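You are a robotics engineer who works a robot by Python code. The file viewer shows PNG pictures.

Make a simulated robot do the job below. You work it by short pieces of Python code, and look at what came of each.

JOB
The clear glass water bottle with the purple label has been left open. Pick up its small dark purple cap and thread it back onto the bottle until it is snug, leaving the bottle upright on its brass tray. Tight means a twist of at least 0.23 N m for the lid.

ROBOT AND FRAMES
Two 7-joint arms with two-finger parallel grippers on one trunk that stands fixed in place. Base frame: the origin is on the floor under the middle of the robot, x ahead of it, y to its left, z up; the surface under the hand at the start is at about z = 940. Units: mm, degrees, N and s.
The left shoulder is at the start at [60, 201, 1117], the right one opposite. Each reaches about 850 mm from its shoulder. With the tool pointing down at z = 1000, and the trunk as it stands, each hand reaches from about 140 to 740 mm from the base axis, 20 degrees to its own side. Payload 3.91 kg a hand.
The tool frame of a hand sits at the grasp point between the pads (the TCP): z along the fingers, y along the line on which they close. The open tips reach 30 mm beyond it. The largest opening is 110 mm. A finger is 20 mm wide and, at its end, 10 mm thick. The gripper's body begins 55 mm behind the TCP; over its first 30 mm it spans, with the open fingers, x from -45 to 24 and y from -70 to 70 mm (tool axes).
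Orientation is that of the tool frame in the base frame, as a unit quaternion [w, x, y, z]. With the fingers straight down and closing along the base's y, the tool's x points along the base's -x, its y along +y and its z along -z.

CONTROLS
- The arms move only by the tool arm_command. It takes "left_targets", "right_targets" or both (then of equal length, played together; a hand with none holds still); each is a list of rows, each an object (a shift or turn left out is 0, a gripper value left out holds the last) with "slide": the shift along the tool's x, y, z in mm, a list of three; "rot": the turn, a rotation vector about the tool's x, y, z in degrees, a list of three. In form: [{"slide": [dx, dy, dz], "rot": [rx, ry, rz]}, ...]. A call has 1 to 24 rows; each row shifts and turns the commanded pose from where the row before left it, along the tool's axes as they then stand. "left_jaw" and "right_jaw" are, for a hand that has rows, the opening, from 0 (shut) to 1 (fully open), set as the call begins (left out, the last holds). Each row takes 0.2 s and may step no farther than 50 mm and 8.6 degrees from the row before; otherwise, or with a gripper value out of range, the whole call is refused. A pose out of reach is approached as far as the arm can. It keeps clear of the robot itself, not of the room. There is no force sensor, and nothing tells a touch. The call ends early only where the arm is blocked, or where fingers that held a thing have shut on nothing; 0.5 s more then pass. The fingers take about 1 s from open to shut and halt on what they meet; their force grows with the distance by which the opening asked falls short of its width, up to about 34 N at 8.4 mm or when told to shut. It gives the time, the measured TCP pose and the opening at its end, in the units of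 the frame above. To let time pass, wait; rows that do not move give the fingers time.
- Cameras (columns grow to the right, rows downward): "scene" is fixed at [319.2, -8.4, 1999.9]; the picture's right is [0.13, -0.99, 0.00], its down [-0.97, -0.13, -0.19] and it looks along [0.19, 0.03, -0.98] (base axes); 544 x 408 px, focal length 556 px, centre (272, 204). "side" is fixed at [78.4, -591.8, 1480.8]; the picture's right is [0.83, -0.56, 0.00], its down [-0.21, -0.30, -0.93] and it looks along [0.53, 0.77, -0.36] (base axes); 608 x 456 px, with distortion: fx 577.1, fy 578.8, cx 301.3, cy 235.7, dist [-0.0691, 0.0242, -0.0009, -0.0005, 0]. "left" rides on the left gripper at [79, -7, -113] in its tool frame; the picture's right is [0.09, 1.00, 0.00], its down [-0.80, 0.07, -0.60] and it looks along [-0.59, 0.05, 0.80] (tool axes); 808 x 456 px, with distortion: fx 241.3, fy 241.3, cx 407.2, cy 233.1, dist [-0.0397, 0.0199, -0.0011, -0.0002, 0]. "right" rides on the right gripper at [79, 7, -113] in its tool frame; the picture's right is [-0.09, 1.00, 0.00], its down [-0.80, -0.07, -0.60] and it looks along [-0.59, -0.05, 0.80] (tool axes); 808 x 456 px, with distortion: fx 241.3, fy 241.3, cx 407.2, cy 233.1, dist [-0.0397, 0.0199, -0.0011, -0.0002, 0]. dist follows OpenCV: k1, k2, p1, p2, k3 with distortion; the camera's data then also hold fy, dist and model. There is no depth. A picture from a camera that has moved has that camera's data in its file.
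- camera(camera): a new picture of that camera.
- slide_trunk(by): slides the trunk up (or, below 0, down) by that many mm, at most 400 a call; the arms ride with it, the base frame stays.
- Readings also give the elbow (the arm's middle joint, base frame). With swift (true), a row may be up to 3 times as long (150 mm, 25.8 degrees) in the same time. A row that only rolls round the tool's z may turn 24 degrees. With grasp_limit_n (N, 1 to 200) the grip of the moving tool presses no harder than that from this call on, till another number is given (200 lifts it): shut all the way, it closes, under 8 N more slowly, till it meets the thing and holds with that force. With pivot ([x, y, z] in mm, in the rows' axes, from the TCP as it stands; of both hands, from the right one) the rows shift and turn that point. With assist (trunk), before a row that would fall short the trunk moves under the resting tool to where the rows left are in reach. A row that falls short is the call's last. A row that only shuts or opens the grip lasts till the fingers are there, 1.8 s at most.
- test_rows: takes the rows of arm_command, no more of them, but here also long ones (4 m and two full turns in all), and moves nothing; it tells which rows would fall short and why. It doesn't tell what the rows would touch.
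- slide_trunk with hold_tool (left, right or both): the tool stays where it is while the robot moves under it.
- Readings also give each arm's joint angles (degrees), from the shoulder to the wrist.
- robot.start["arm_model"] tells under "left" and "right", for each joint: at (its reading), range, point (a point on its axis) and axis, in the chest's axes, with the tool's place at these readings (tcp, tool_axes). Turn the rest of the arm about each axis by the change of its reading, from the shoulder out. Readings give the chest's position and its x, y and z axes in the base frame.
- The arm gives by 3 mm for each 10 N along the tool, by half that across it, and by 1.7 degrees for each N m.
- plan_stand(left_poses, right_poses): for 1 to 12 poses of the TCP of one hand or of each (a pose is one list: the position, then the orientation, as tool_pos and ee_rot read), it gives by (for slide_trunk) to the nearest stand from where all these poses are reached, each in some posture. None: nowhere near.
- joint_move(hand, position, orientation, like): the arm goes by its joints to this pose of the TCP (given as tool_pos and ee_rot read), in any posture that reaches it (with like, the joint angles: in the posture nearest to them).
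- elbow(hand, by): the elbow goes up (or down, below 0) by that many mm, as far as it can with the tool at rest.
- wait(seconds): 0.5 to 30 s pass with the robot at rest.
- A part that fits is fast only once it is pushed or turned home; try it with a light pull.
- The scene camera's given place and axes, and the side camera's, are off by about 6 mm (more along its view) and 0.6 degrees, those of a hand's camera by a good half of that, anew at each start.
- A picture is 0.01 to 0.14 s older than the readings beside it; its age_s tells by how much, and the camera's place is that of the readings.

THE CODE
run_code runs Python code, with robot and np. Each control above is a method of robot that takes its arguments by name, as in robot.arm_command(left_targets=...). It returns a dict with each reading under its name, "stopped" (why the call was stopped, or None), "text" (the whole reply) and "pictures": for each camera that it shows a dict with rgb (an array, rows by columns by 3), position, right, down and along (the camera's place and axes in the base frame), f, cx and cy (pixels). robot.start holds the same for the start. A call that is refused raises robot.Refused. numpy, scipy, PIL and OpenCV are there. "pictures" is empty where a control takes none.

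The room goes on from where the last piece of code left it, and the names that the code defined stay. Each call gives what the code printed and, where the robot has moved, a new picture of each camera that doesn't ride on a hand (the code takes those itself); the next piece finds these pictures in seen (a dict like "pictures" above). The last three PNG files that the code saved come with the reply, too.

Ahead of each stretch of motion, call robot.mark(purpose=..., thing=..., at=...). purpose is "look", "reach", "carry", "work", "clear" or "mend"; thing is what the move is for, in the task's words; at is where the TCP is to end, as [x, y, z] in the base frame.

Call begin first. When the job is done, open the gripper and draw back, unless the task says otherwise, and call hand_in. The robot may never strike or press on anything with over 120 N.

Request:
begin()

```text
The code runs in /workdir/runs/start0.
t: 0.0
left_tool_pos: [343.1, 154.2, 1368.8]
left_ee_rot: [-0.001, -0.001, 1.0, 0.0]
left_finger_gap: 110.2
left_joint angles: [-39.2, 7.6, -4.6, 67.8, -17.5, 115.2, 28.5]
left_elbow: [93.4, 291.4, 1444.3]
right_tool_pos: [347.2, -150.4, 1367.6]
right_ee_rot: [-0.001, 0.001, 1.0, 0.0]
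right_finger_gap: 109.9
right_joint angles: [-37.7, 8.2, -2.4, 67.4, -17.6, 115.2, 29.3]
right_elbow: [97.0, -288.8, 1439.1]
trunk travel left (down, up): [-561.0, 29.0]
chest position: [1.1, -0.5, 1116.8]
chest axes: [[1.0, -0.0002, -0.0011], [0.0002, 1.0, 0.0], [0.0011, 0.0, 1.0]]
at 0 s; pictures: scene, side
```

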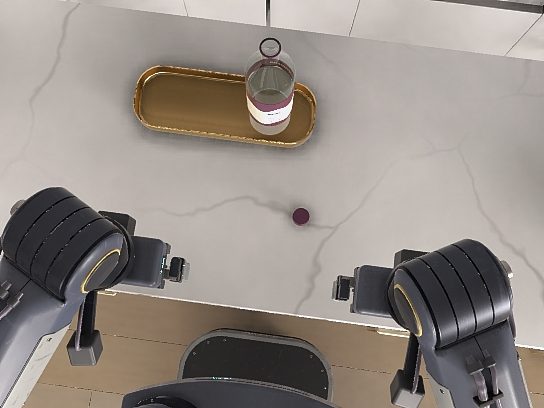

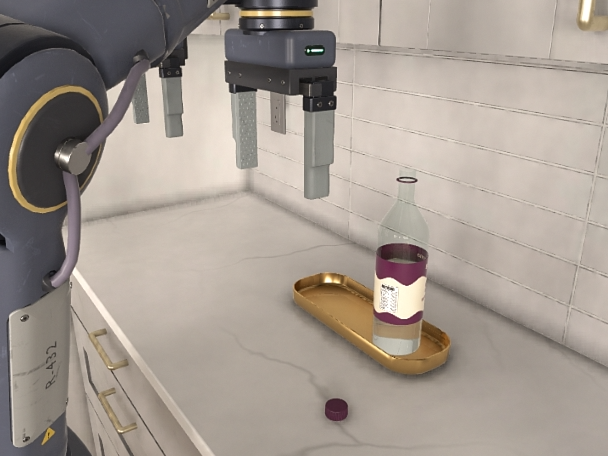

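```python
import numpy as np, cv2, json
from PIL import Image
print(robot.start.keys())
print(robot.start['arm_model'])
for k,v in robot.start['pictures'].items():
    print(k,{a:b for a,b in v.items() if a!='rgb'})
def up(p,box,s,name):
    im=Image.fromarray(p['rgb']).crop(box)
    im=im.resize((im.width*s,im.height*s),Image.BICUBIC); im.save(name)
P0=robot.start['pictures']
up(P0['scene'],(220,20,340,240),5,'a.png')
up(P0['side'],(300,150,470,440),4,'b.png')
l=robot.camera(camera='left'); r=robot.camera(camera='right')
print(l['text'])
L0=l['pictures']['left'];R0=r['pictures']['right']
Image.fromarray(np.vstack([L0['rgb'],R0['rgb']])).save('c.png')
print({a:b for a,b in R0.items() if a!='rgb'})
```

```text
dict_keys(['stopped', 'text', 't', 'left_tool_pos', 'left_ee_rot', 'left_finger_gap', 'left_joint angles', 'left_elbow', 'right_tool_pos', 'right_ee_rot', 'right_finger_gap', 'right_joint angles', 'right_elbow', 'trunk travel left (down, up)', 'chest position', 'chest axes', 'pictures', 'arm_model'])
{'left': {'at': [-39.15, 7.64, -4.58, 67.83, -17.51, 115.16, 28.53], 'range': [[-129.0, 129.0], [-84.0, 118.0], [-147.0, 147.0], [2.0, 152.0], [-164.0, 164.0], [-115.0, 115.0], [-172.0, 172.0]], 'point': [[58.9, 146.2, -150.9], [58.7, 201.4, 0.3], [69.1, 227.9, 97.6], [93.2, 289.6, 324.8], [172.5, 246.4, 367.3], [341.1, 154.7, 457.7], [341.2, 154.7, 387.7]], 'axis': [[-0.0011, 0.3429, 0.9394], [0.6317, 0.7284, -0.2652], [-0.102, -0.261, -0.96], [0.5684, 0.7766, -0.2716], [-0.7945, 0.4325, -0.4263], [0.4778, 0.8785, 0.0006], [-0.0014, 0.0, 1.0]], 'slides': [False, False, False, False, False, False, False], 'tcp': [341.4, 154.7, 252.7], 'tool_axes': [[-1.0, 0.0002, -0.0014], [0.0002, 1.0, 0.0], [0.0014, 0.0, -1.0]]}, 'right': {'at': [-37.7, 8.21, -2.42, 67.43, -17.63, 115.16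, 29.28], 'range': [[-129.0, 129.0], [-84.0, 118.0], [-147.0, 147.0], [2.0, 152.0], [-164.0, 164.0], [-115.0, 115.0], [-172.0, 172.0]], 'point': [[58.9, -146.2, -150.9], [58.7, -201.4, 0.3], [70.1, -227.5, 97.6], [96.6, -288.4, 324.7], [175.3, -244.3, 367.3], [342.8, -150.5, 457.7], [342.9, -150.5, 387.7]], 'axis': [[0.0011, 0.3429, -0.9394], [-0.6119, 0.7432, 0.2706], [0.1119, -0.2573, 0.9598], [-0.5783, 0.7686, 0.2735], [0.7892, 0.4421, 0.4263], [-0.4885, 0.8726, -0.0005], [0.0013, 0.0001, -1.0]], 'slides': [False, False, False, False, False, False, False], 'tcp': [343.1, -150.4, 252.7], 'tool_axes': [[-1.0, 0.0007, -0.0013], [0.0007, 1.0, 0.0001], [0.0013, 0.0001, -1.0]]}}
scene {'position': array([ 319.2,   -8.4, 1999.9]), 'right': array([ 0.1332, -0.9911,  0.    ]), 'down': array([-0.9725, -0.1307, -0.1928]), 'along': array([ 0.1911,  0.0257, -0.9812]), 'f': 556.1, 'cx': 272.0, 'cy': 204.0, 'age_s': 0.088}
right {'position': array([ 268.5, -144.9, 1481.3]), 'right': array([8.93e-02, 9.96e-01, 1.00e-04]), 'down': array([ 0.8013, -0.0719,  0.5939]), 'along': array([ 0.5915, -0.053 , -0.8045]), 'f': 241.3, 'cx': 407.2, 'cy': 233.1, 'fy': 241.3, 'dist': array([-0.0397,  0.0199, -0.0011, -0.0002,  0.    ]), 'model': 'radial', 'age_s': 0.037}
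left {'position': array([ 265.9,  148.9, 1480.2]), 'right': array([-0.0877,  0.9962,  0.001 ]), 'down': array([0.8012, 0.07  , 0.5944]), 'along': array([ 0.592 ,  0.053 , -0.8042]), 'f': 241.3, 'cx': 407.2, 'cy': 233.1, 'fy': 241.3, 'dist': array([-0.0397,  0.0199, -0.0011, -0.0002,  0.    ]), 'model': 'radial', 'age_s': 0.022}
side {'position': array([  78.4, -591.8, 1480.8]), 'right': array([ 0.8254, -0.5646,  0.    ]), 'down': array([-0.2057, -0.3008, -0.9313]), 'along': array([ 0.5257,  0.7686, -0.3644]), 'f': 577.1, 'cx': 301.3, 'cy': 235.7, 'fy': 578.8, 'dist': array([-0.0691,  0.0242, -0.0009, -0.0005,  0.    ]), 'model': 'radial', 'age_s': 0.108}
taken
{'position': array([ 268.5, -144.9, 1481.3]), 'right': array([8.93e-02, 9.96e-01, 1.00e-04]), 'down': array([ 0.8013, -0.0719,  0.5939]), 'along': array([ 0.5915, -0.053 , -0.8045]), 'f': 241.3, 'cx': 407.2, 'cy': 233.1, 'fy': 241.3, 'dist': array([-0.0397,  0.0199, -0.0011, -0.0002,  0.    ]), 'model': 'radial', 'age_s': 0.037}
at 0 s; pictures: a.png, b.png, c.png
```

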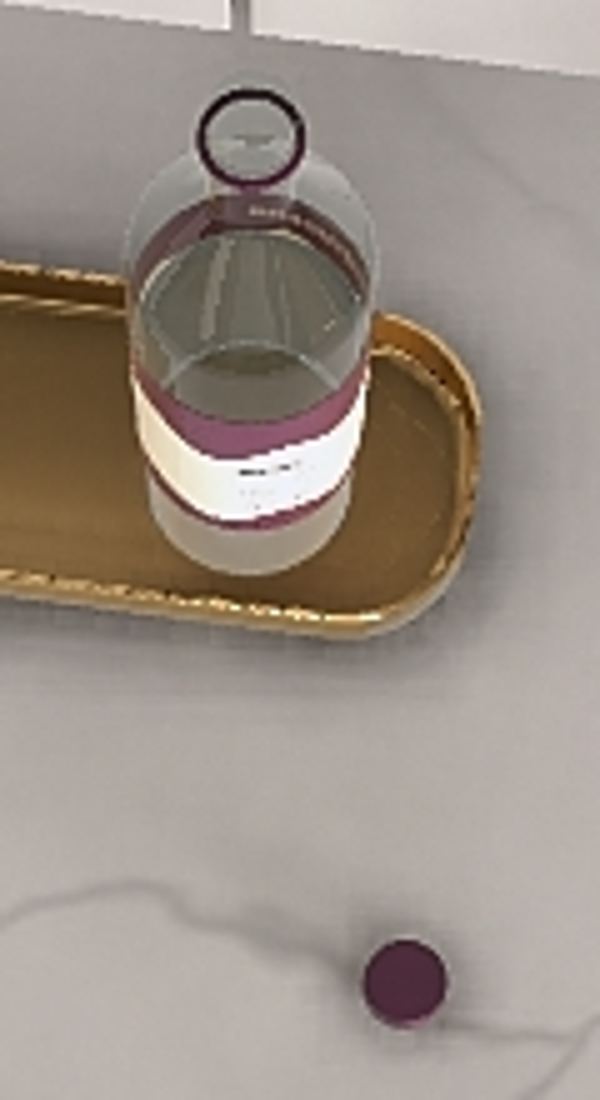

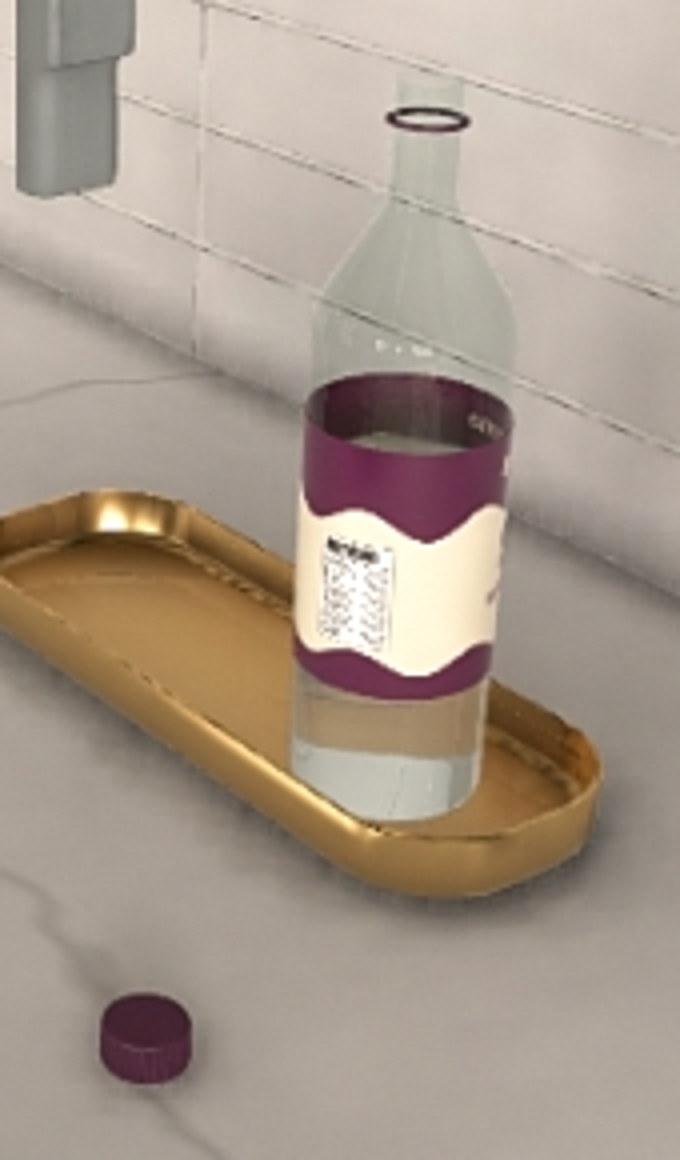

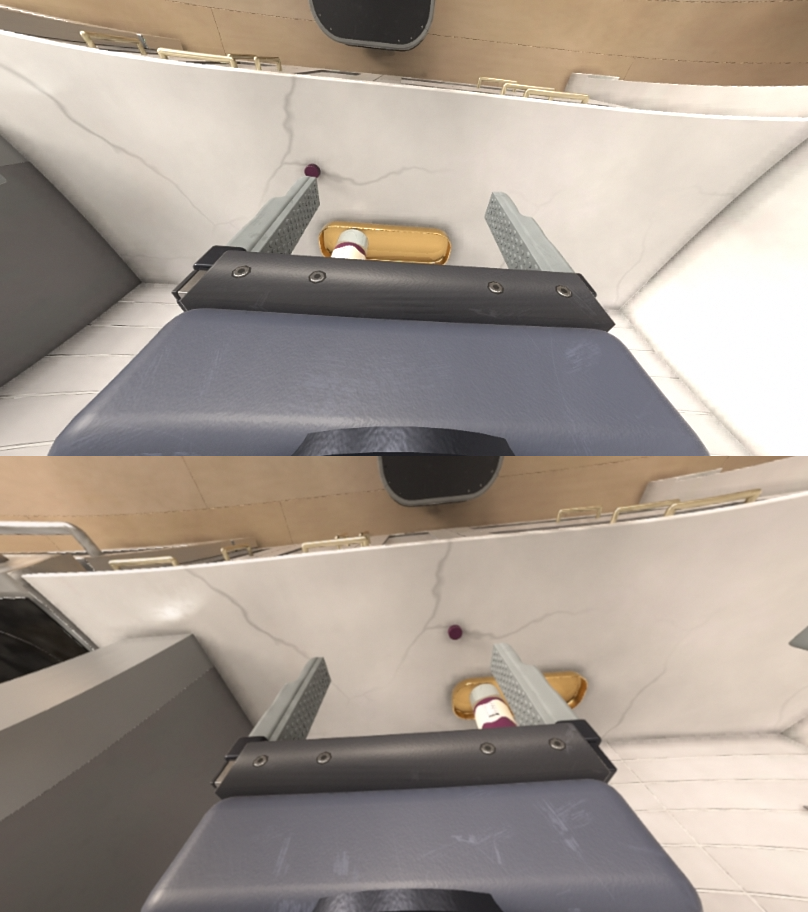

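```python
from scipy.spatial.transform import Rotation as Rot
from scipy.optimize import least_squares
np.set_printoptions(precision=2,suppress=True)
def KD(p):
    K=np.array([[p['f'],0,p['cx']],[0,p.get('fy',p['f']),p['cy']],[0,0,1.]])
    return K,np.array(p.get('dist',np.zeros(5)),float)
def CR(p):
    M=np.array([p['right'],p['down'],p['along']],float)
    u,s,vt=np.linalg.svd(M); return u@vt
def ray(p,uv):
    K,D=KD(p)
    xy=cv2.undistortPointsIter(np.array([[uv]],float),K,D,None,None,(3,100,1e-9)).ravel()
    d=CR(p).T@np.array([xy[0],xy[1],1]); return np.array(p['position'],float),d/np.linalg.norm(d)
def proj(p,X):
    K,D=KD(p); X=np.atleast_2d(np.array(X,float))
    Y=(X-np.array(p['position']))@CR(p).T
    return cv2.projectPoints(Y,np.zeros(3),np.zeros(3),K,D)[0].reshape(-1,2)
def tri(obs):
    A=np.zeros((3,3));b=np.zeros(3);rs=[]
    for p,uv in obs:
        o,d=ray(p,uv);M=np.eye(3)-np.outer(d,d);A+=M;b+=M@o;rs.append((o,M))
    X=np.linalg.solve(A,b); return X,[round(float(np.linalg.norm(M@(X-o))),1) for o,M in rs]
def onz(p,uv,z):
    o,d=ray(p,uv); return o+d*(z-o[2])/d[2]
S,Sd=P0['scene'],P0['side']
ring=tri([(S,(220+251/5,20+138/5)),(Sd,(300+428/4,150+119/4))]);print('ring',ring)
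print('cap',tri([(S,(220+405/5,20+980/5)),(Sd,(300+146/4,150+1021/4))]))
print('cap hands',tri([(L0,(312.5,171)),(R0,(455,176.5))]))
print('cap all',tri([(S,(220+405/5,20+980/5)),(Sd,(300+146/4,150+1021/4)),(L0,(312.5,171)),(R0,(455,176.5))]))
print(onz(S,(220+250/5,20+480/5),945),onz(Sd,(300+385/4,150+770/4),945))
for uv in [(100,0),(300,30),(544,62),(100,290),(300,315),(540,350),(135,100),(317,115),(220,68),(220,140)]: print(uv,onz(S,uv,940))
up(R0,(420,150,600,290),5,'a.png');up(L0,(280,150,460,290),5,'b.png');up(Sd,(380,155,440,215),14,'c.png')
```

```text
ring (array([ 709.49,   43.17, 1229.56]), [5.1, 5.1])
cap (array([513.54, -41.46, 936.97]), [3.8, 3.8])
cap hands (array([504.63, -52.8 , 942.99]), [3.5, 3.5])
cap all (array([507.6 , -48.7 , 942.93]), [9.5, 4.3, 7.5, 4.0])
[701.46  47.01 945.  ] [700.96  26.23 945.  ]
(100, 0) [908.98 434.16 940.  ]
(300, 30) [897.07  10.8  940.  ]
(544, 62) [ 893.01 -492.51  940.  ]
(100, 290) [318.68 318.69 940.  ]
(300, 315) [323.03 -60.68 940.  ]
(540, 350) [ 319.16 -507.87  940.  ]
(135, 100) [700.64 321.62 940.  ]
(317, 115) [717.91 -45.86 940.  ]
(220, 68) [791.77 162.18 940.  ]
(220, 140) [640.32 139.04 940.  ]
at 0 s; pictures: a.png, b.png, c.png
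```

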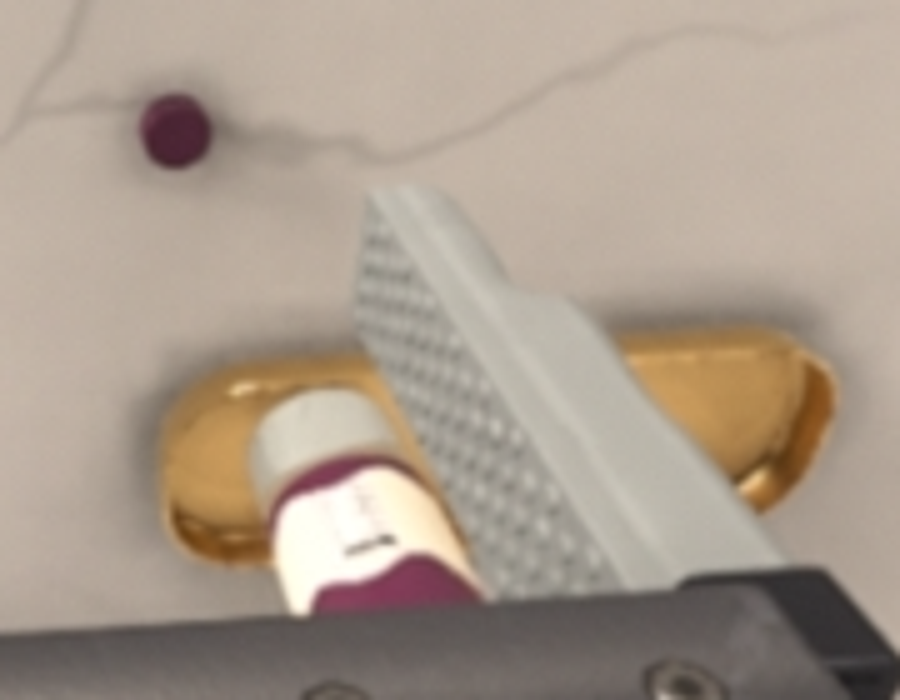

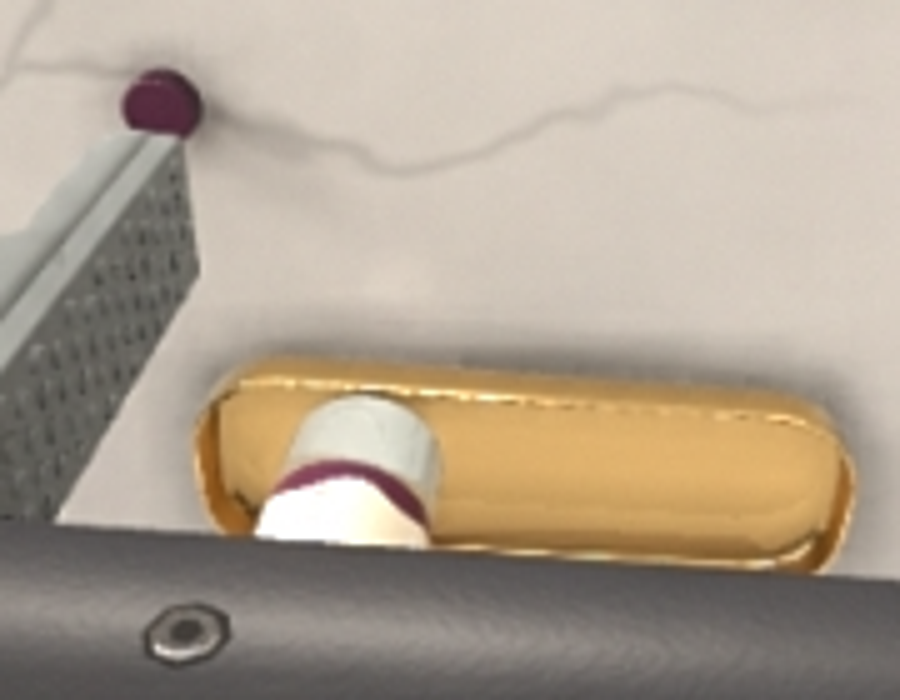

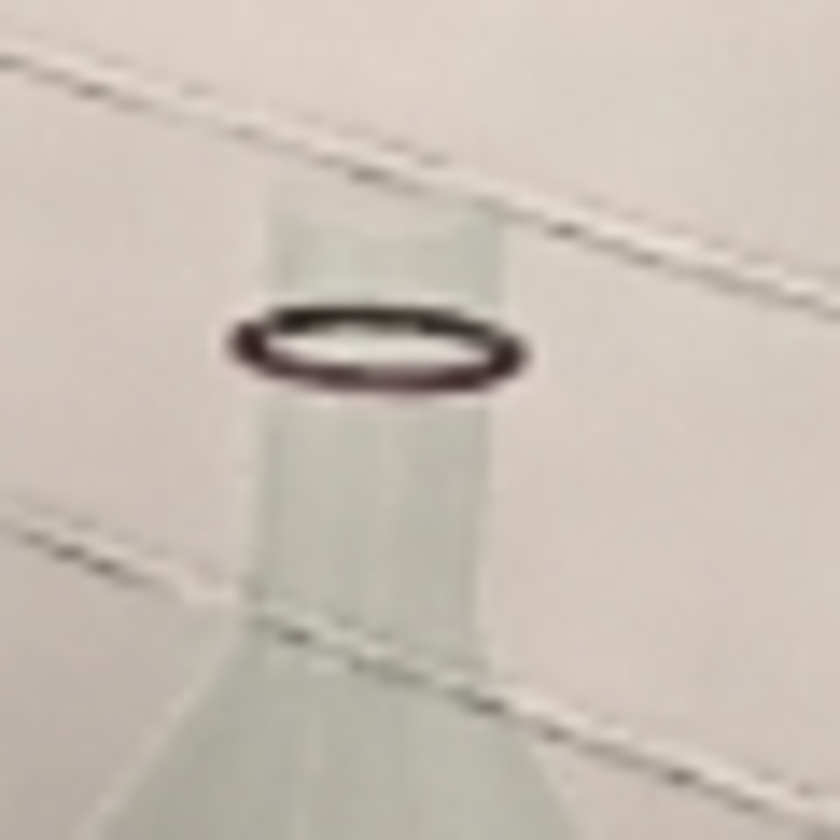

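```python
def onx(p,uv,x):
    o,d=ray(p,uv); return o+d*(x-o[0])/d[0]
for uv in [(250,193),(350,240),(565,343),(607,363)]: print('wall foot',onz(Sd,uv,940))
for uv in [(640,288),(760,283)]: print('wall foot R',onz(R0,uv,940))
for uv in [(140,283),(622,308)]: print('wall foot L',onz(L0,uv,940))
print('gap',tri([(S,(268.5,26)),(Sd,(380,45))]))
for x in (600,650,700,800,900): print(x,onx(Sd,(380,45),x),onx(Sd,(607,70),x),onx(S,(268.5,26),x))
up(S,(0,0,544,100),3,'a.png');up(Sd,(170,0,608,200),3,'b.png');up(Sd,(0,0,608,456),2,'c.png')
```

```text
wall foot [933.52 946.56 940.  ]
wall foot [943.37 454.94 940.  ]
wall foot [ 949.98 -141.83  940.  ]
wall foot [ 951.25 -219.64  940.  ]
wall foot R [973.08 596.3  940.  ]
wall foot R [974.43 952.26 940.  ]
wall foot L [ 950.38 -690.04  940.  ]
wall foot L [ 940.44 1011.59  940.  ]
gap (array([ 631.63,   33.83, 1435.6 ]), [5.2, 5.2])
600 [ 600.     -8.82 1440.11] [ 600.   -313.96 1434.41] [ 600.     32.9  1485.08]
650 [ 650.     47.07 1436.21] [ 650.   -287.33 1429.97] [ 650.     40.25 1393.41]
700 [ 700.    102.95 1432.31] [ 700.   -260.7  1425.52] [ 700.     47.61 1301.74]
800 [ 800.    214.72 1424.51] [ 800.   -207.43 1416.63] [ 800.     62.31 1118.4 ]
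900 [ 900.    326.49 1416.71] [ 900.   -154.16 1407.73] [900.    77.02 935.06]
at 0 s; pictures: a.png, b.png, c.png
```

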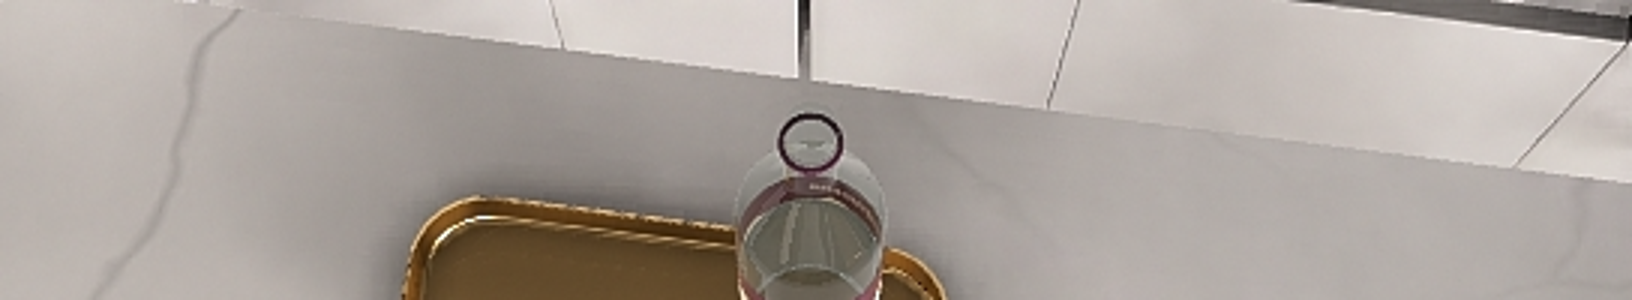

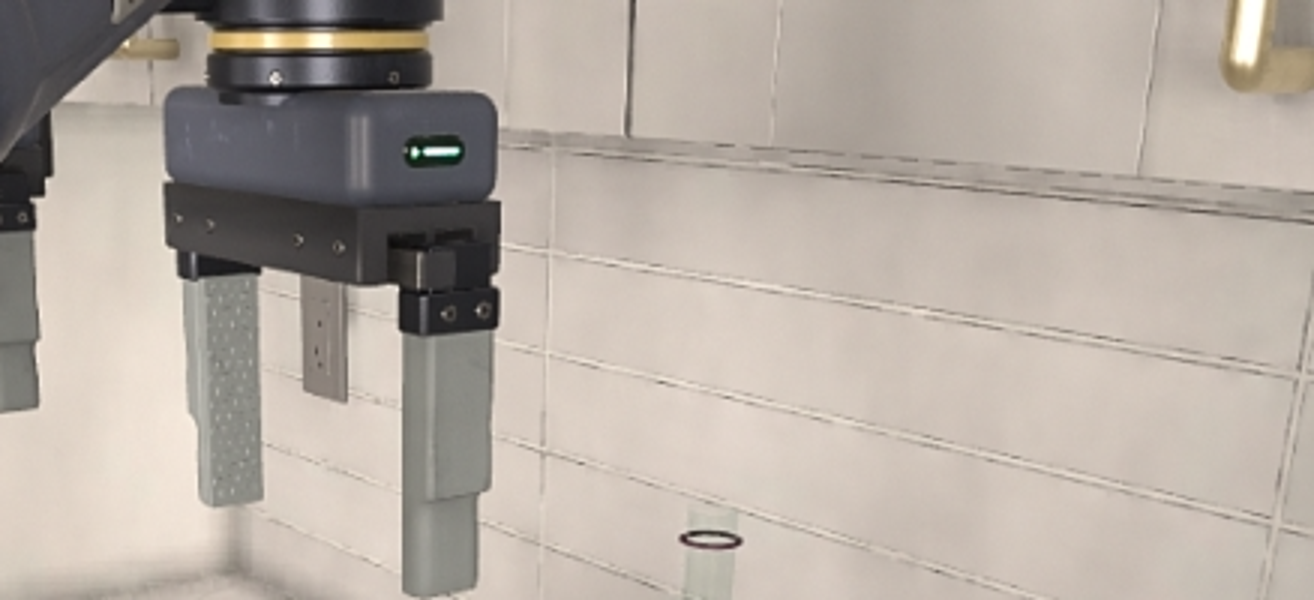

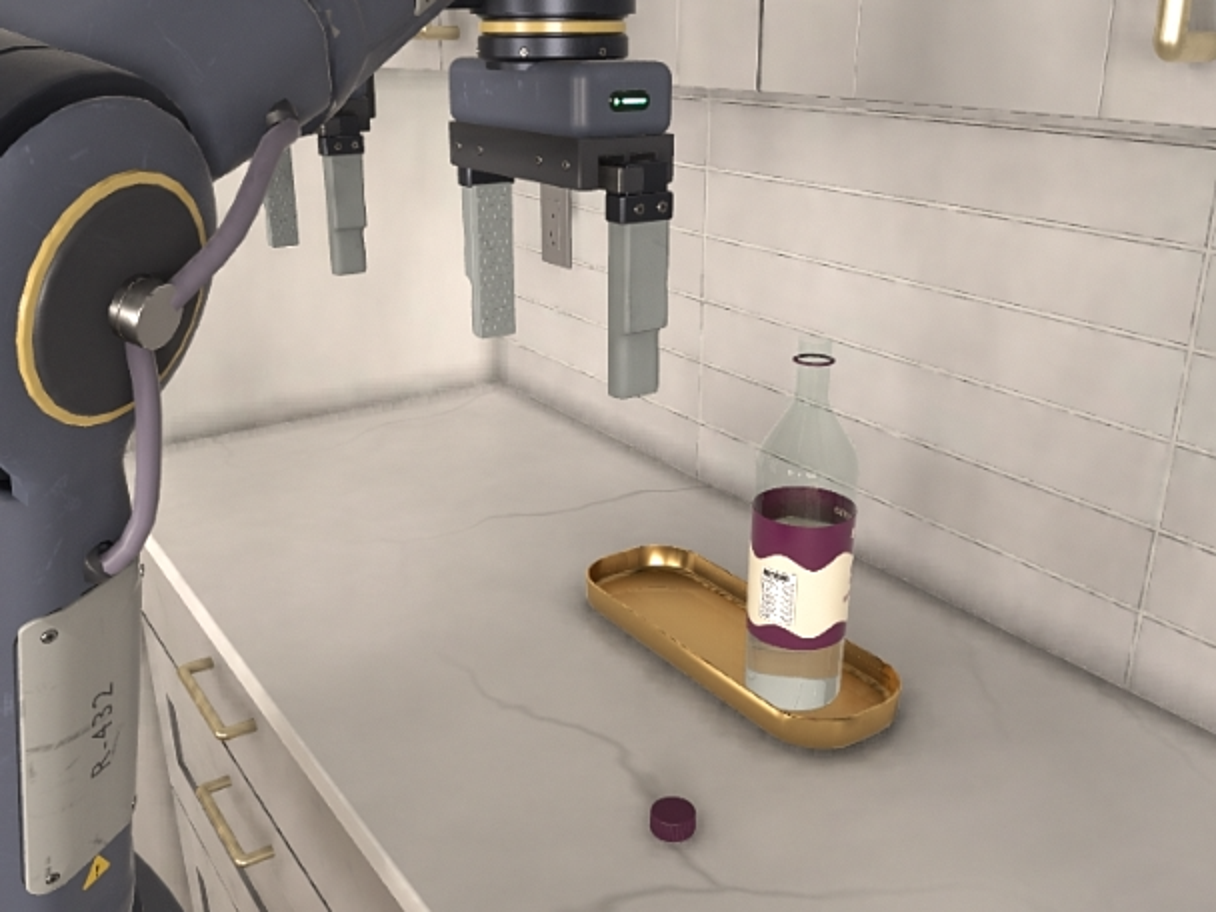

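```python
from scipy.spatial.transform import Slerp
AM=robot.start['arm_model']
def q2R(q): return Rot.from_quat([q[1],q[2],q[3],q[0]]).as_matrix()
def R2q(R):
    q=Rot.from_matrix(R).as_quat(); return [q[3],q[0],q[1],q[2]]
def fk(h,q,chest=np.array([1.1,-0.5,1116.8])):
    m=AM[h];R=np.eye(3);t=np.zeros(3);pts=[]
    for i in range(7):
        a=np.array(m['axis'][i]);a/=np.linalg.norm(a);p=np.array(m['point'][i])
        pts.append(R@p+t+chest)
        Ri=Rot.from_rotvec(a*np.radians(q[i]-m['at'][i])).as_matrix()
        t=t+R@(p-Ri@p);R=R@Ri
    return R@np.array(m['tcp'])+t+chest,R@np.array(m['tool_axes']).T,pts
def ik(h,p,R,q0):
    rg=np.array(AM[h]['range']);q0=np.clip(q0,rg[:,0]+.01,rg[:,1]-.01)
    def f(q):
        a,b,_=fk(h,q); return np.r_[a-p,300*Rot.from_matrix(b@R.T).as_rotvec(),0.02*(q-q0)]
    s=least_squares(f,q0,bounds=(rg[:,0],rg[:,1])); return s.x,np.linalg.norm(s.fun[:6])
Rdown=np.diag([-1.,1,-1])
def Rz(a): return Rot.from_euler('z',a,degrees=True).as_matrix()
def Rside(yaw,camup=True,pitch=0):
    z=Rz(yaw)@np.array([np.cos(np.radians(pitch)),0,-np.sin(np.radians(pitch))])
    y=Rz(yaw)@np.array([0,-1. if camup else 1.,0]); return np.array([np.cross(y,z),y,z]).T
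def ease(n):
    s=np.linspace(0,1,n+1)[1:]; a=0.25
    v=1/(1-a); return np.where(s<a,v*s*s/(2*a),np.where(s>1-a,1-v*(1-s)**2/(2*a),v*(s-a/2)))
def bez(cp,s):
    cp=[np.array(c,float) for c in cp]
    while len(cp)>1: cp=[a*(1-s)+b*s for a,b in zip(cp[:-1],cp[1:])]
    return cp[0]
def path(cp,Ra,Rb,n):
    sl=Slerp([0,1],Rot.from_matrix([Ra,Rb]))
    return [(bez(cp,s),sl(min(1,s)).as_matrix()) for s in ease(n)]
def rows(p,R,ps):
    out=[]
    for p1,R1 in ps:
        out.append({'slide':[float(v) for v in R.T@(p1-p)],'rot':[float(v) for v in Rot.from_matrix(R.T@R1).as_rotvec(degrees=True)]}); p,R=p1,R1
    return out
def pose(st,h): return np.array(st[h+'_tool_pos'],float),q2R(st[h+'_ee_rot'])
st=robot.start
B=np.array([705,38,1095.]);W=np.array([470,30,1095.])
for camup in (True,False):
  for yaw in (-45,-60):
    Rl=Rside(yaw,camup);d=Rl[:,2]
    p,R=pose(st,'left');q=np.array(st['left_joint angles'])
    print(camup,yaw)
    for tgt in (B-120*d,B-8*d,W-8*d):
        em=0
        for pp,RR in path([p,tgt],R,Rl,12): q,e=ik('left',pp,RR,q);em=max(em,e)
        p,R=tgt,Rl; print('  ',q.round(0),round(em,1),fk('left',q)[2][3].round())
p,R=pose(st,'right');q=np.array(st['right_joint angles'])
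for tgt,y in (([507,-48,1050],90),([507,-48,974],90),([470,30,1300],185),([470,30,1265],185)):
    em=0
    for pp,RR in path([p,tgt],R,Rz(y)@Rdown,12): q,e=ik('right',pp,RR,q);em=max(em,e)
    p,R=np.array(tgt,float),Rz(y)@Rdown; print('  ',q.round(0),round(em,1),fk('right',q)[2][3].round())
for z in (940,965,1000,1095,1125,1150,1235,1250): print(z,proj(Sd,[712,39,z]))
```

```text
True -45
   [  4.  43.  -7.  99. 114.  60.  23.] 0.0 [ 290.  302. 1344.]
   [ -3.  55.  -4.  81. 119.  50.  27.] 0.0 [ 335.  254. 1307.]
   [ -6.  35.  -4. 133. 137.  69.  -4.] 0.0 [ 253.  275. 1385.]
True -60
   [10. 50. -6. 80. 91. 69. 43.] 0.0 [ 314.  318. 1307.]
   [ 1. 59. -3. 68. 95. 59. 47.] 0.0 [ 350.  266. 1278.]
   [  3.  35.  -1. 124. 110.  65.  10.] 0.0 [ 255.  305. 1373.]
False -45
   [   8.   43.   -2.   99.  113.   58. -158.] 0.0 [ 287.  316. 1339.]
   [  -0.   54.    0.   81.  117.   47. -154.] 0.0 [ 335.  268. 1302.]
   [ -29.   39.  -30.  133.  138.   79. -172.] 0.0 [ 247.  193. 1398.]
False -60
   [  18.   50.    7.   80.   83.   62. -136.] 0.0 [ 305.  350. 1295.]
   [   8.   59.    9.   68.   86.   53. -133.] 0.0 [ 348.  296. 1266.]
   [  11.   36.    9.  124.  109.   60. -172.] 0.0 [ 253.  332. 1362.]
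   [-19.  42.   7.  81. -25.  67. -54.] 0.0 [ 276. -219. 1377.]
   [-17.  49.   5.  86. -27.  56. -52.] 0.0 [ 303. -209. 1352.]
   [ -30.   45.   29.   40.  -34.  113. -140.] 0.0 [ 265. -172. 1384.]
   [ -27.   43.   29.   50.  -33.  106. -138.] 0.0 [ 265. -189. 1385.]
940 [[395.71 339.85]]
965 [[396.61 327.51]]
1000 [[397.9  309.82]]
1095 [[401.49 259.29]]
1125 [[402.66 242.55]]
1150 [[403.64 228.29]]
1235 [[407.06 177.7 ]]
1250 [[407.68 168.43]]
at 0 s; pictures: none, as the robot has not moved
```

```python
RL=Rside(-45,True);dL=RL[:,2]
RR1=Rz(90)@Rdown
pl,Rl=pose(st,'left');pr,Rr=pose(st,'right')
preL=B-115*dL; preR=np.array([507,-48,1060.])
n=23
psL=path([pl,preL-110*dL+[0,0,40],preL],Rl,RL,n); psR=path([pr,preR+[0,0,150],preR],Rr,RR1,n)
sph=[([0,55,15],20),([0,-55,15],20),([0,55,-25],22),([0,-55,-25],22),([-10,40,-85],50),([-10,-40,-85],50),([90,0,-125],35),([0,0,-150],50),([0,0,-205],70)]
def dist(a,b): return min(np.linalg.norm(a[0]+a[1]@np.array(c)-b[0]-b[1]@np.array(e))-r-s for c,r in sph for e,s in sph)
print([round(dist(a,b)) for a,b in zip(psL,psR)])
rl,rr=rows(pl,Rl,psL),rows(pr,Rr,psR)
print(max(np.linalg.norm(r['rot']) for r in rl),max(np.linalg.norm(r['slide']) for r in rl))
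print(robot.test_rows(left_targets=rl,right_targets=rr)['text'])
```

```text
[125, 125, 127, 129, 134, 140, 142, 145, 147, 151, 156, 162, 162, 153, 145, 133, 121, 100, 83, 71, 64, 60, 58]
8.608135136007666 30.399717195708803
every row is in reach
at 0 s; pictures: scene, side
```

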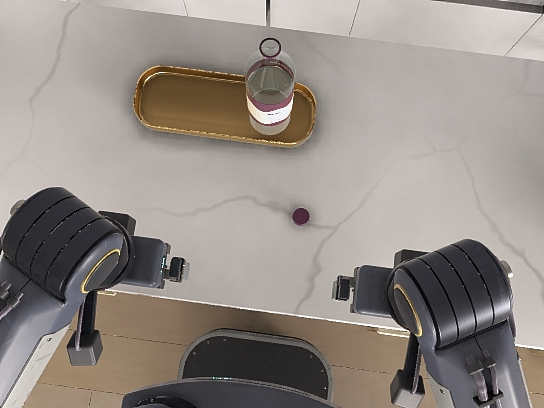

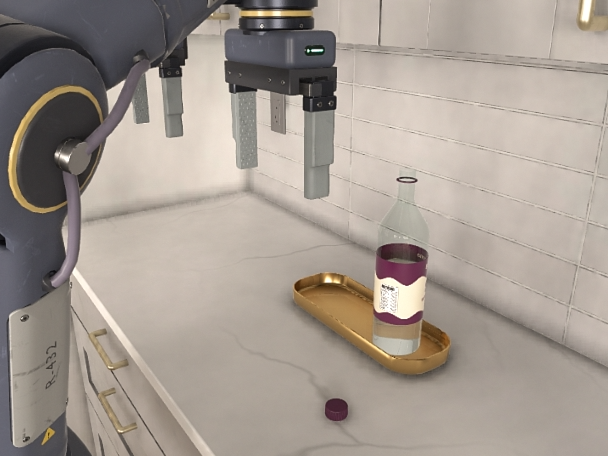

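```python
n=24
psL=path([pl,preL-110*dL+[0,0,40],preL],Rl,RL,n); psR=path([pr,preR+[0,0,150],preR],Rr,RR1,n)
robot.mark(purpose='reach',thing='dark purple cap',at=[float(v) for v in preR])
st=robot.arm_command(left_targets=rows(pl,Rl,psL),right_targets=rows(pr,Rr,psR),right_jaw=0.55,left_jaw=1.0)
print(st['text'])
cmd={'left':psL[-1],'right':psR[-1]}
def snap():
    return {c:robot.camera(camera=c)['pictures'][c] for c in ('left','right','scene','side')}
V1=snap();ST1=st
up(V1['left'],(0,0,808,456),2,'a.png');up(V1['right'],(0,0,808,456),2,'b.png')
```

```text
t: 5.8
left_tool_pos: [625.1, 119.9, 1096.8]
left_ee_rot: [0.272, 0.653, -0.272, 0.653]
left_finger_gap: 110.2
left_joint angles: [7.4, 42.7, -2.1, 99.0, 112.8, 57.2, 22.2]
left_elbow: [286.3, 313.5, 1338.6]
right_tool_pos: [504.7, -48.5, 1061.8]
right_ee_rot: [0.002, -0.706, 0.708, 0.0]
right_finger_gap: 60.7
right_joint angles: [-18.1, 40.8, 8.9, 81.9, -25.8, 68.5, -52.8]
right_elbow: [268.9, -226.7, 1383.2]
left joints allow a turn about the tool's z of: [240.0, -160.0]
right joints allow a turn about the tool's z of: [280.0, -130.0]
trunk travel left (down, up): [-561.0, 29.0]
chest position: [2.8, 1.1, 1117.7]
chest axes: [[1.0, 0.0, -0.0024], [0.0, 1.0, -0.0004], [0.0024, 0.0004, 1.0]]
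at 6 s; pictures: scene, side, a.png, b.png
```

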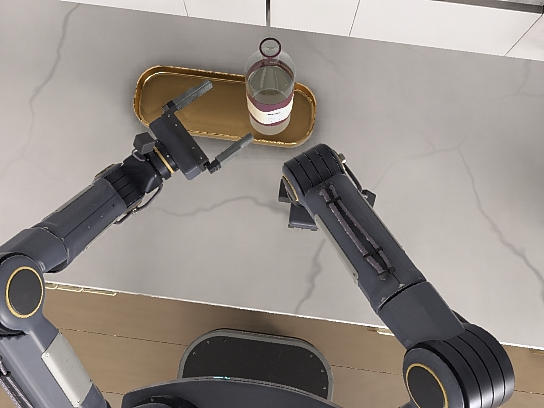

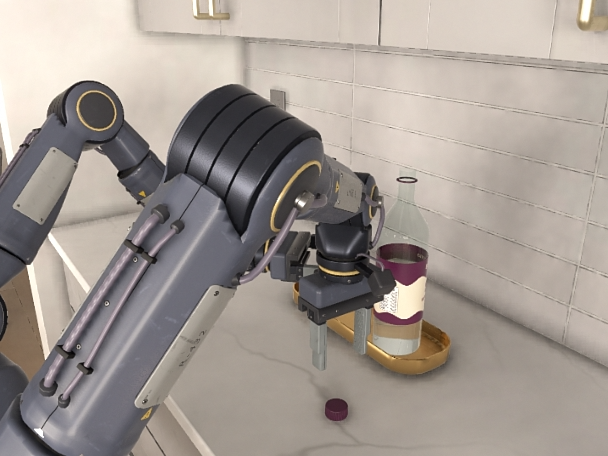

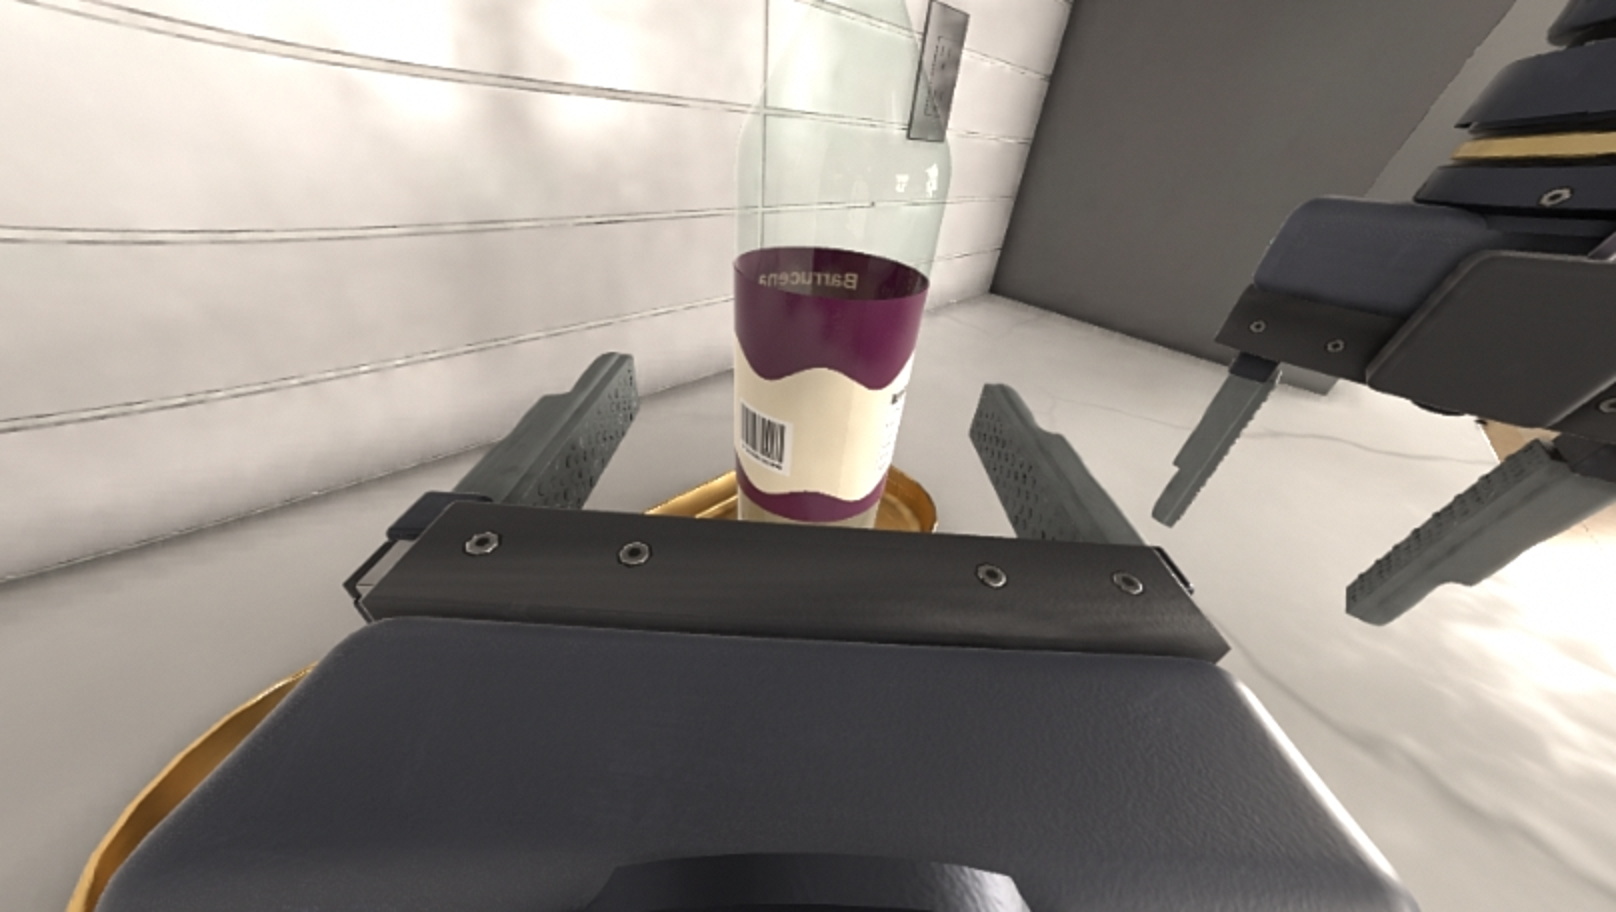

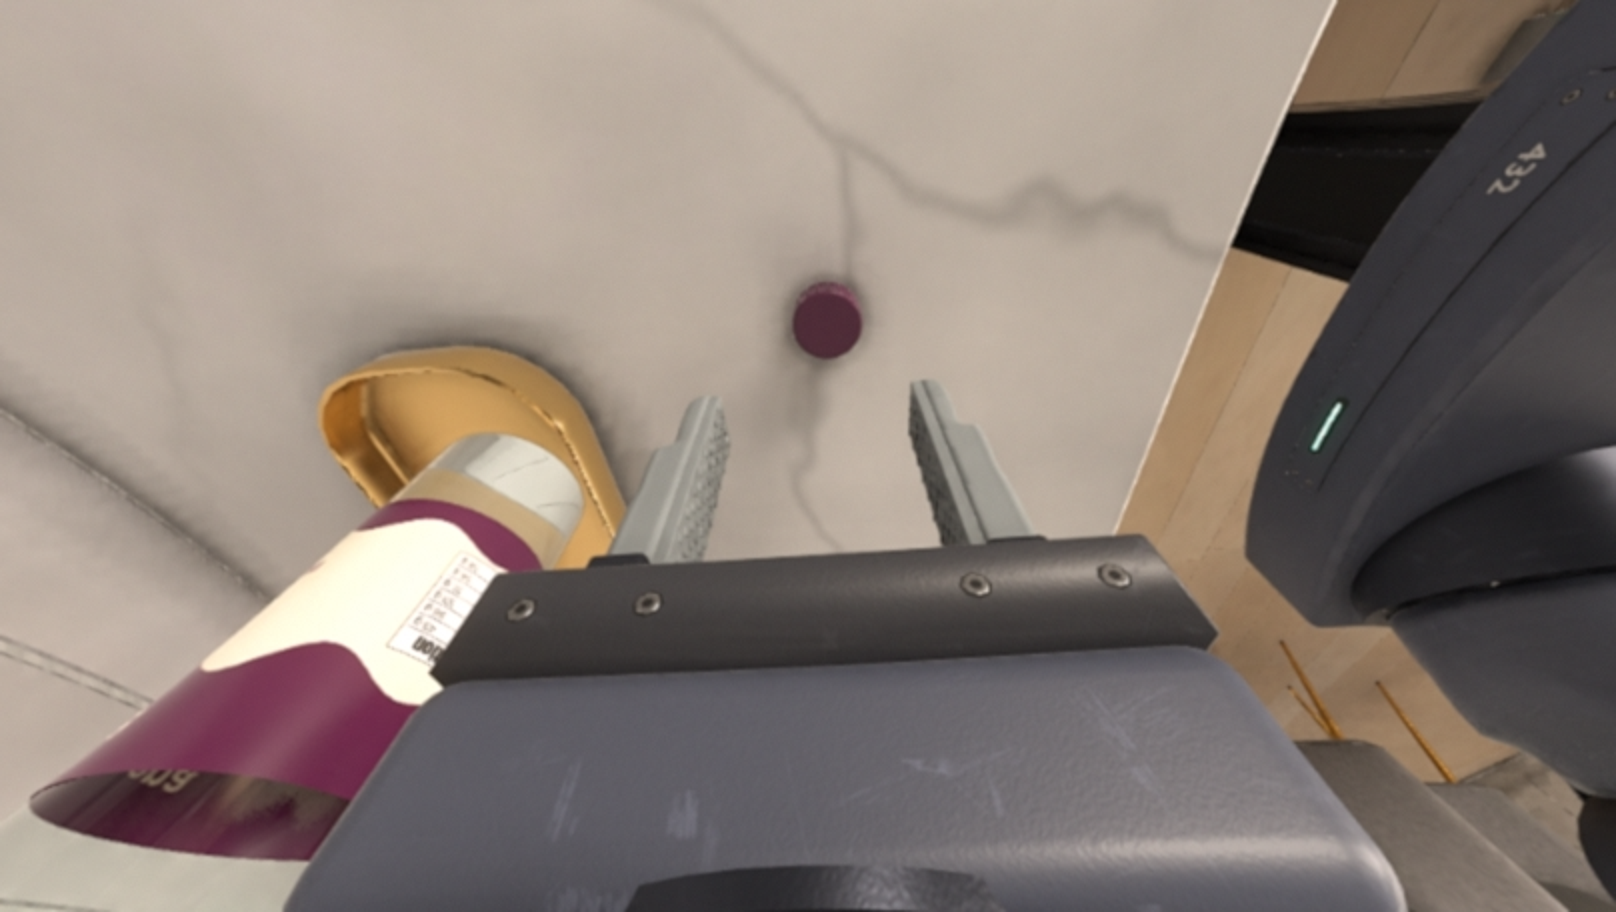

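```python
from PIL import ImageDraw
def ov(p,box,s,pts=(),name=None,curves=()):
    im=Image.fromarray(p['rgb']).crop(box); im=im.resize((im.width*s,im.height*s),Image.BICUBIC); d=ImageDraw.Draw(im)
    for u,v in pts:
        x,y=(u+.5-box[0])*s,(v+.5-box[1])*s; d.ellipse([x-2,y-2,x+2,y+2],fill=(255,0,0))
    for c in curves:
        d.line([((u+.5-box[0])*s,(v+.5-box[1])*s) for u,v in c],fill=(0,255,0),width=1)
    if name: im.save(name)
    return im
def tips(st,h):
    p,R=pose(st,h);g=st[h+'_finger_gap']/2
    return np.array([p+R@np.array([x,s*(g+t),30]) for s in (-1,1) for x in (10,-10) for t in (0,10)])
for h,nm in (('left','a.png'),('right','b.png')):
    uv=proj(V1[h],tips(st,h));print(h,uv.tolist()); ov(V1[h],(280,130,540,280),6,uv,nm)
    p,R=pose(st,h);print(R.T@(V1[h]['position']-p), fk(h,st[h+'_joint angles'],np.array(st['chest position']))[0])
a=ov(V1['side'],(295,310,385,430),8,proj(V1['side'],tips(st,'right')))
b=ov(V1['scene'],(160,60,280,180),8,proj(V1['scene'],tips(st,'left')))
im=Image.new('RGB',(a.width+b.width,a.height));im.paste(a,(0,0));im.paste(b,(a.width,0));im.save('c.png')
```

```text
left [[321.1079965044163, 178.64162562820115], [305.2933573997782, 177.42172117444696], [324.63315500990547, 205.87650916342602], [309.94209861194355, 204.78638393308617], [490.41872271196166, 192.38591131880656], [505.0370951987014, 193.63469578549936], [482.272783225642, 217.78554188831015], [495.9379593867513, 218.8373373997996]]
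[  77.5    -5.91 -113.44] [ 623.2   119.52 1099.99]
right [[361.9559767064663, 193.33534765732162], [347.03632395302935, 194.54849015245043], [367.5179472423172, 218.80601051084227], [353.5956402883559, 219.83732357317024], [454.94636976427444, 186.00573614513613], [470.5450899023358, 184.81437371758844], [454.10028181072187, 212.45068543431387], [468.6046642613139, 211.39555115295357]]
[  80.1     5.55 -112.74] [ 504.48  -47.76 1064.54]
at 6 s; pictures: a.png, b.png, c.png
```

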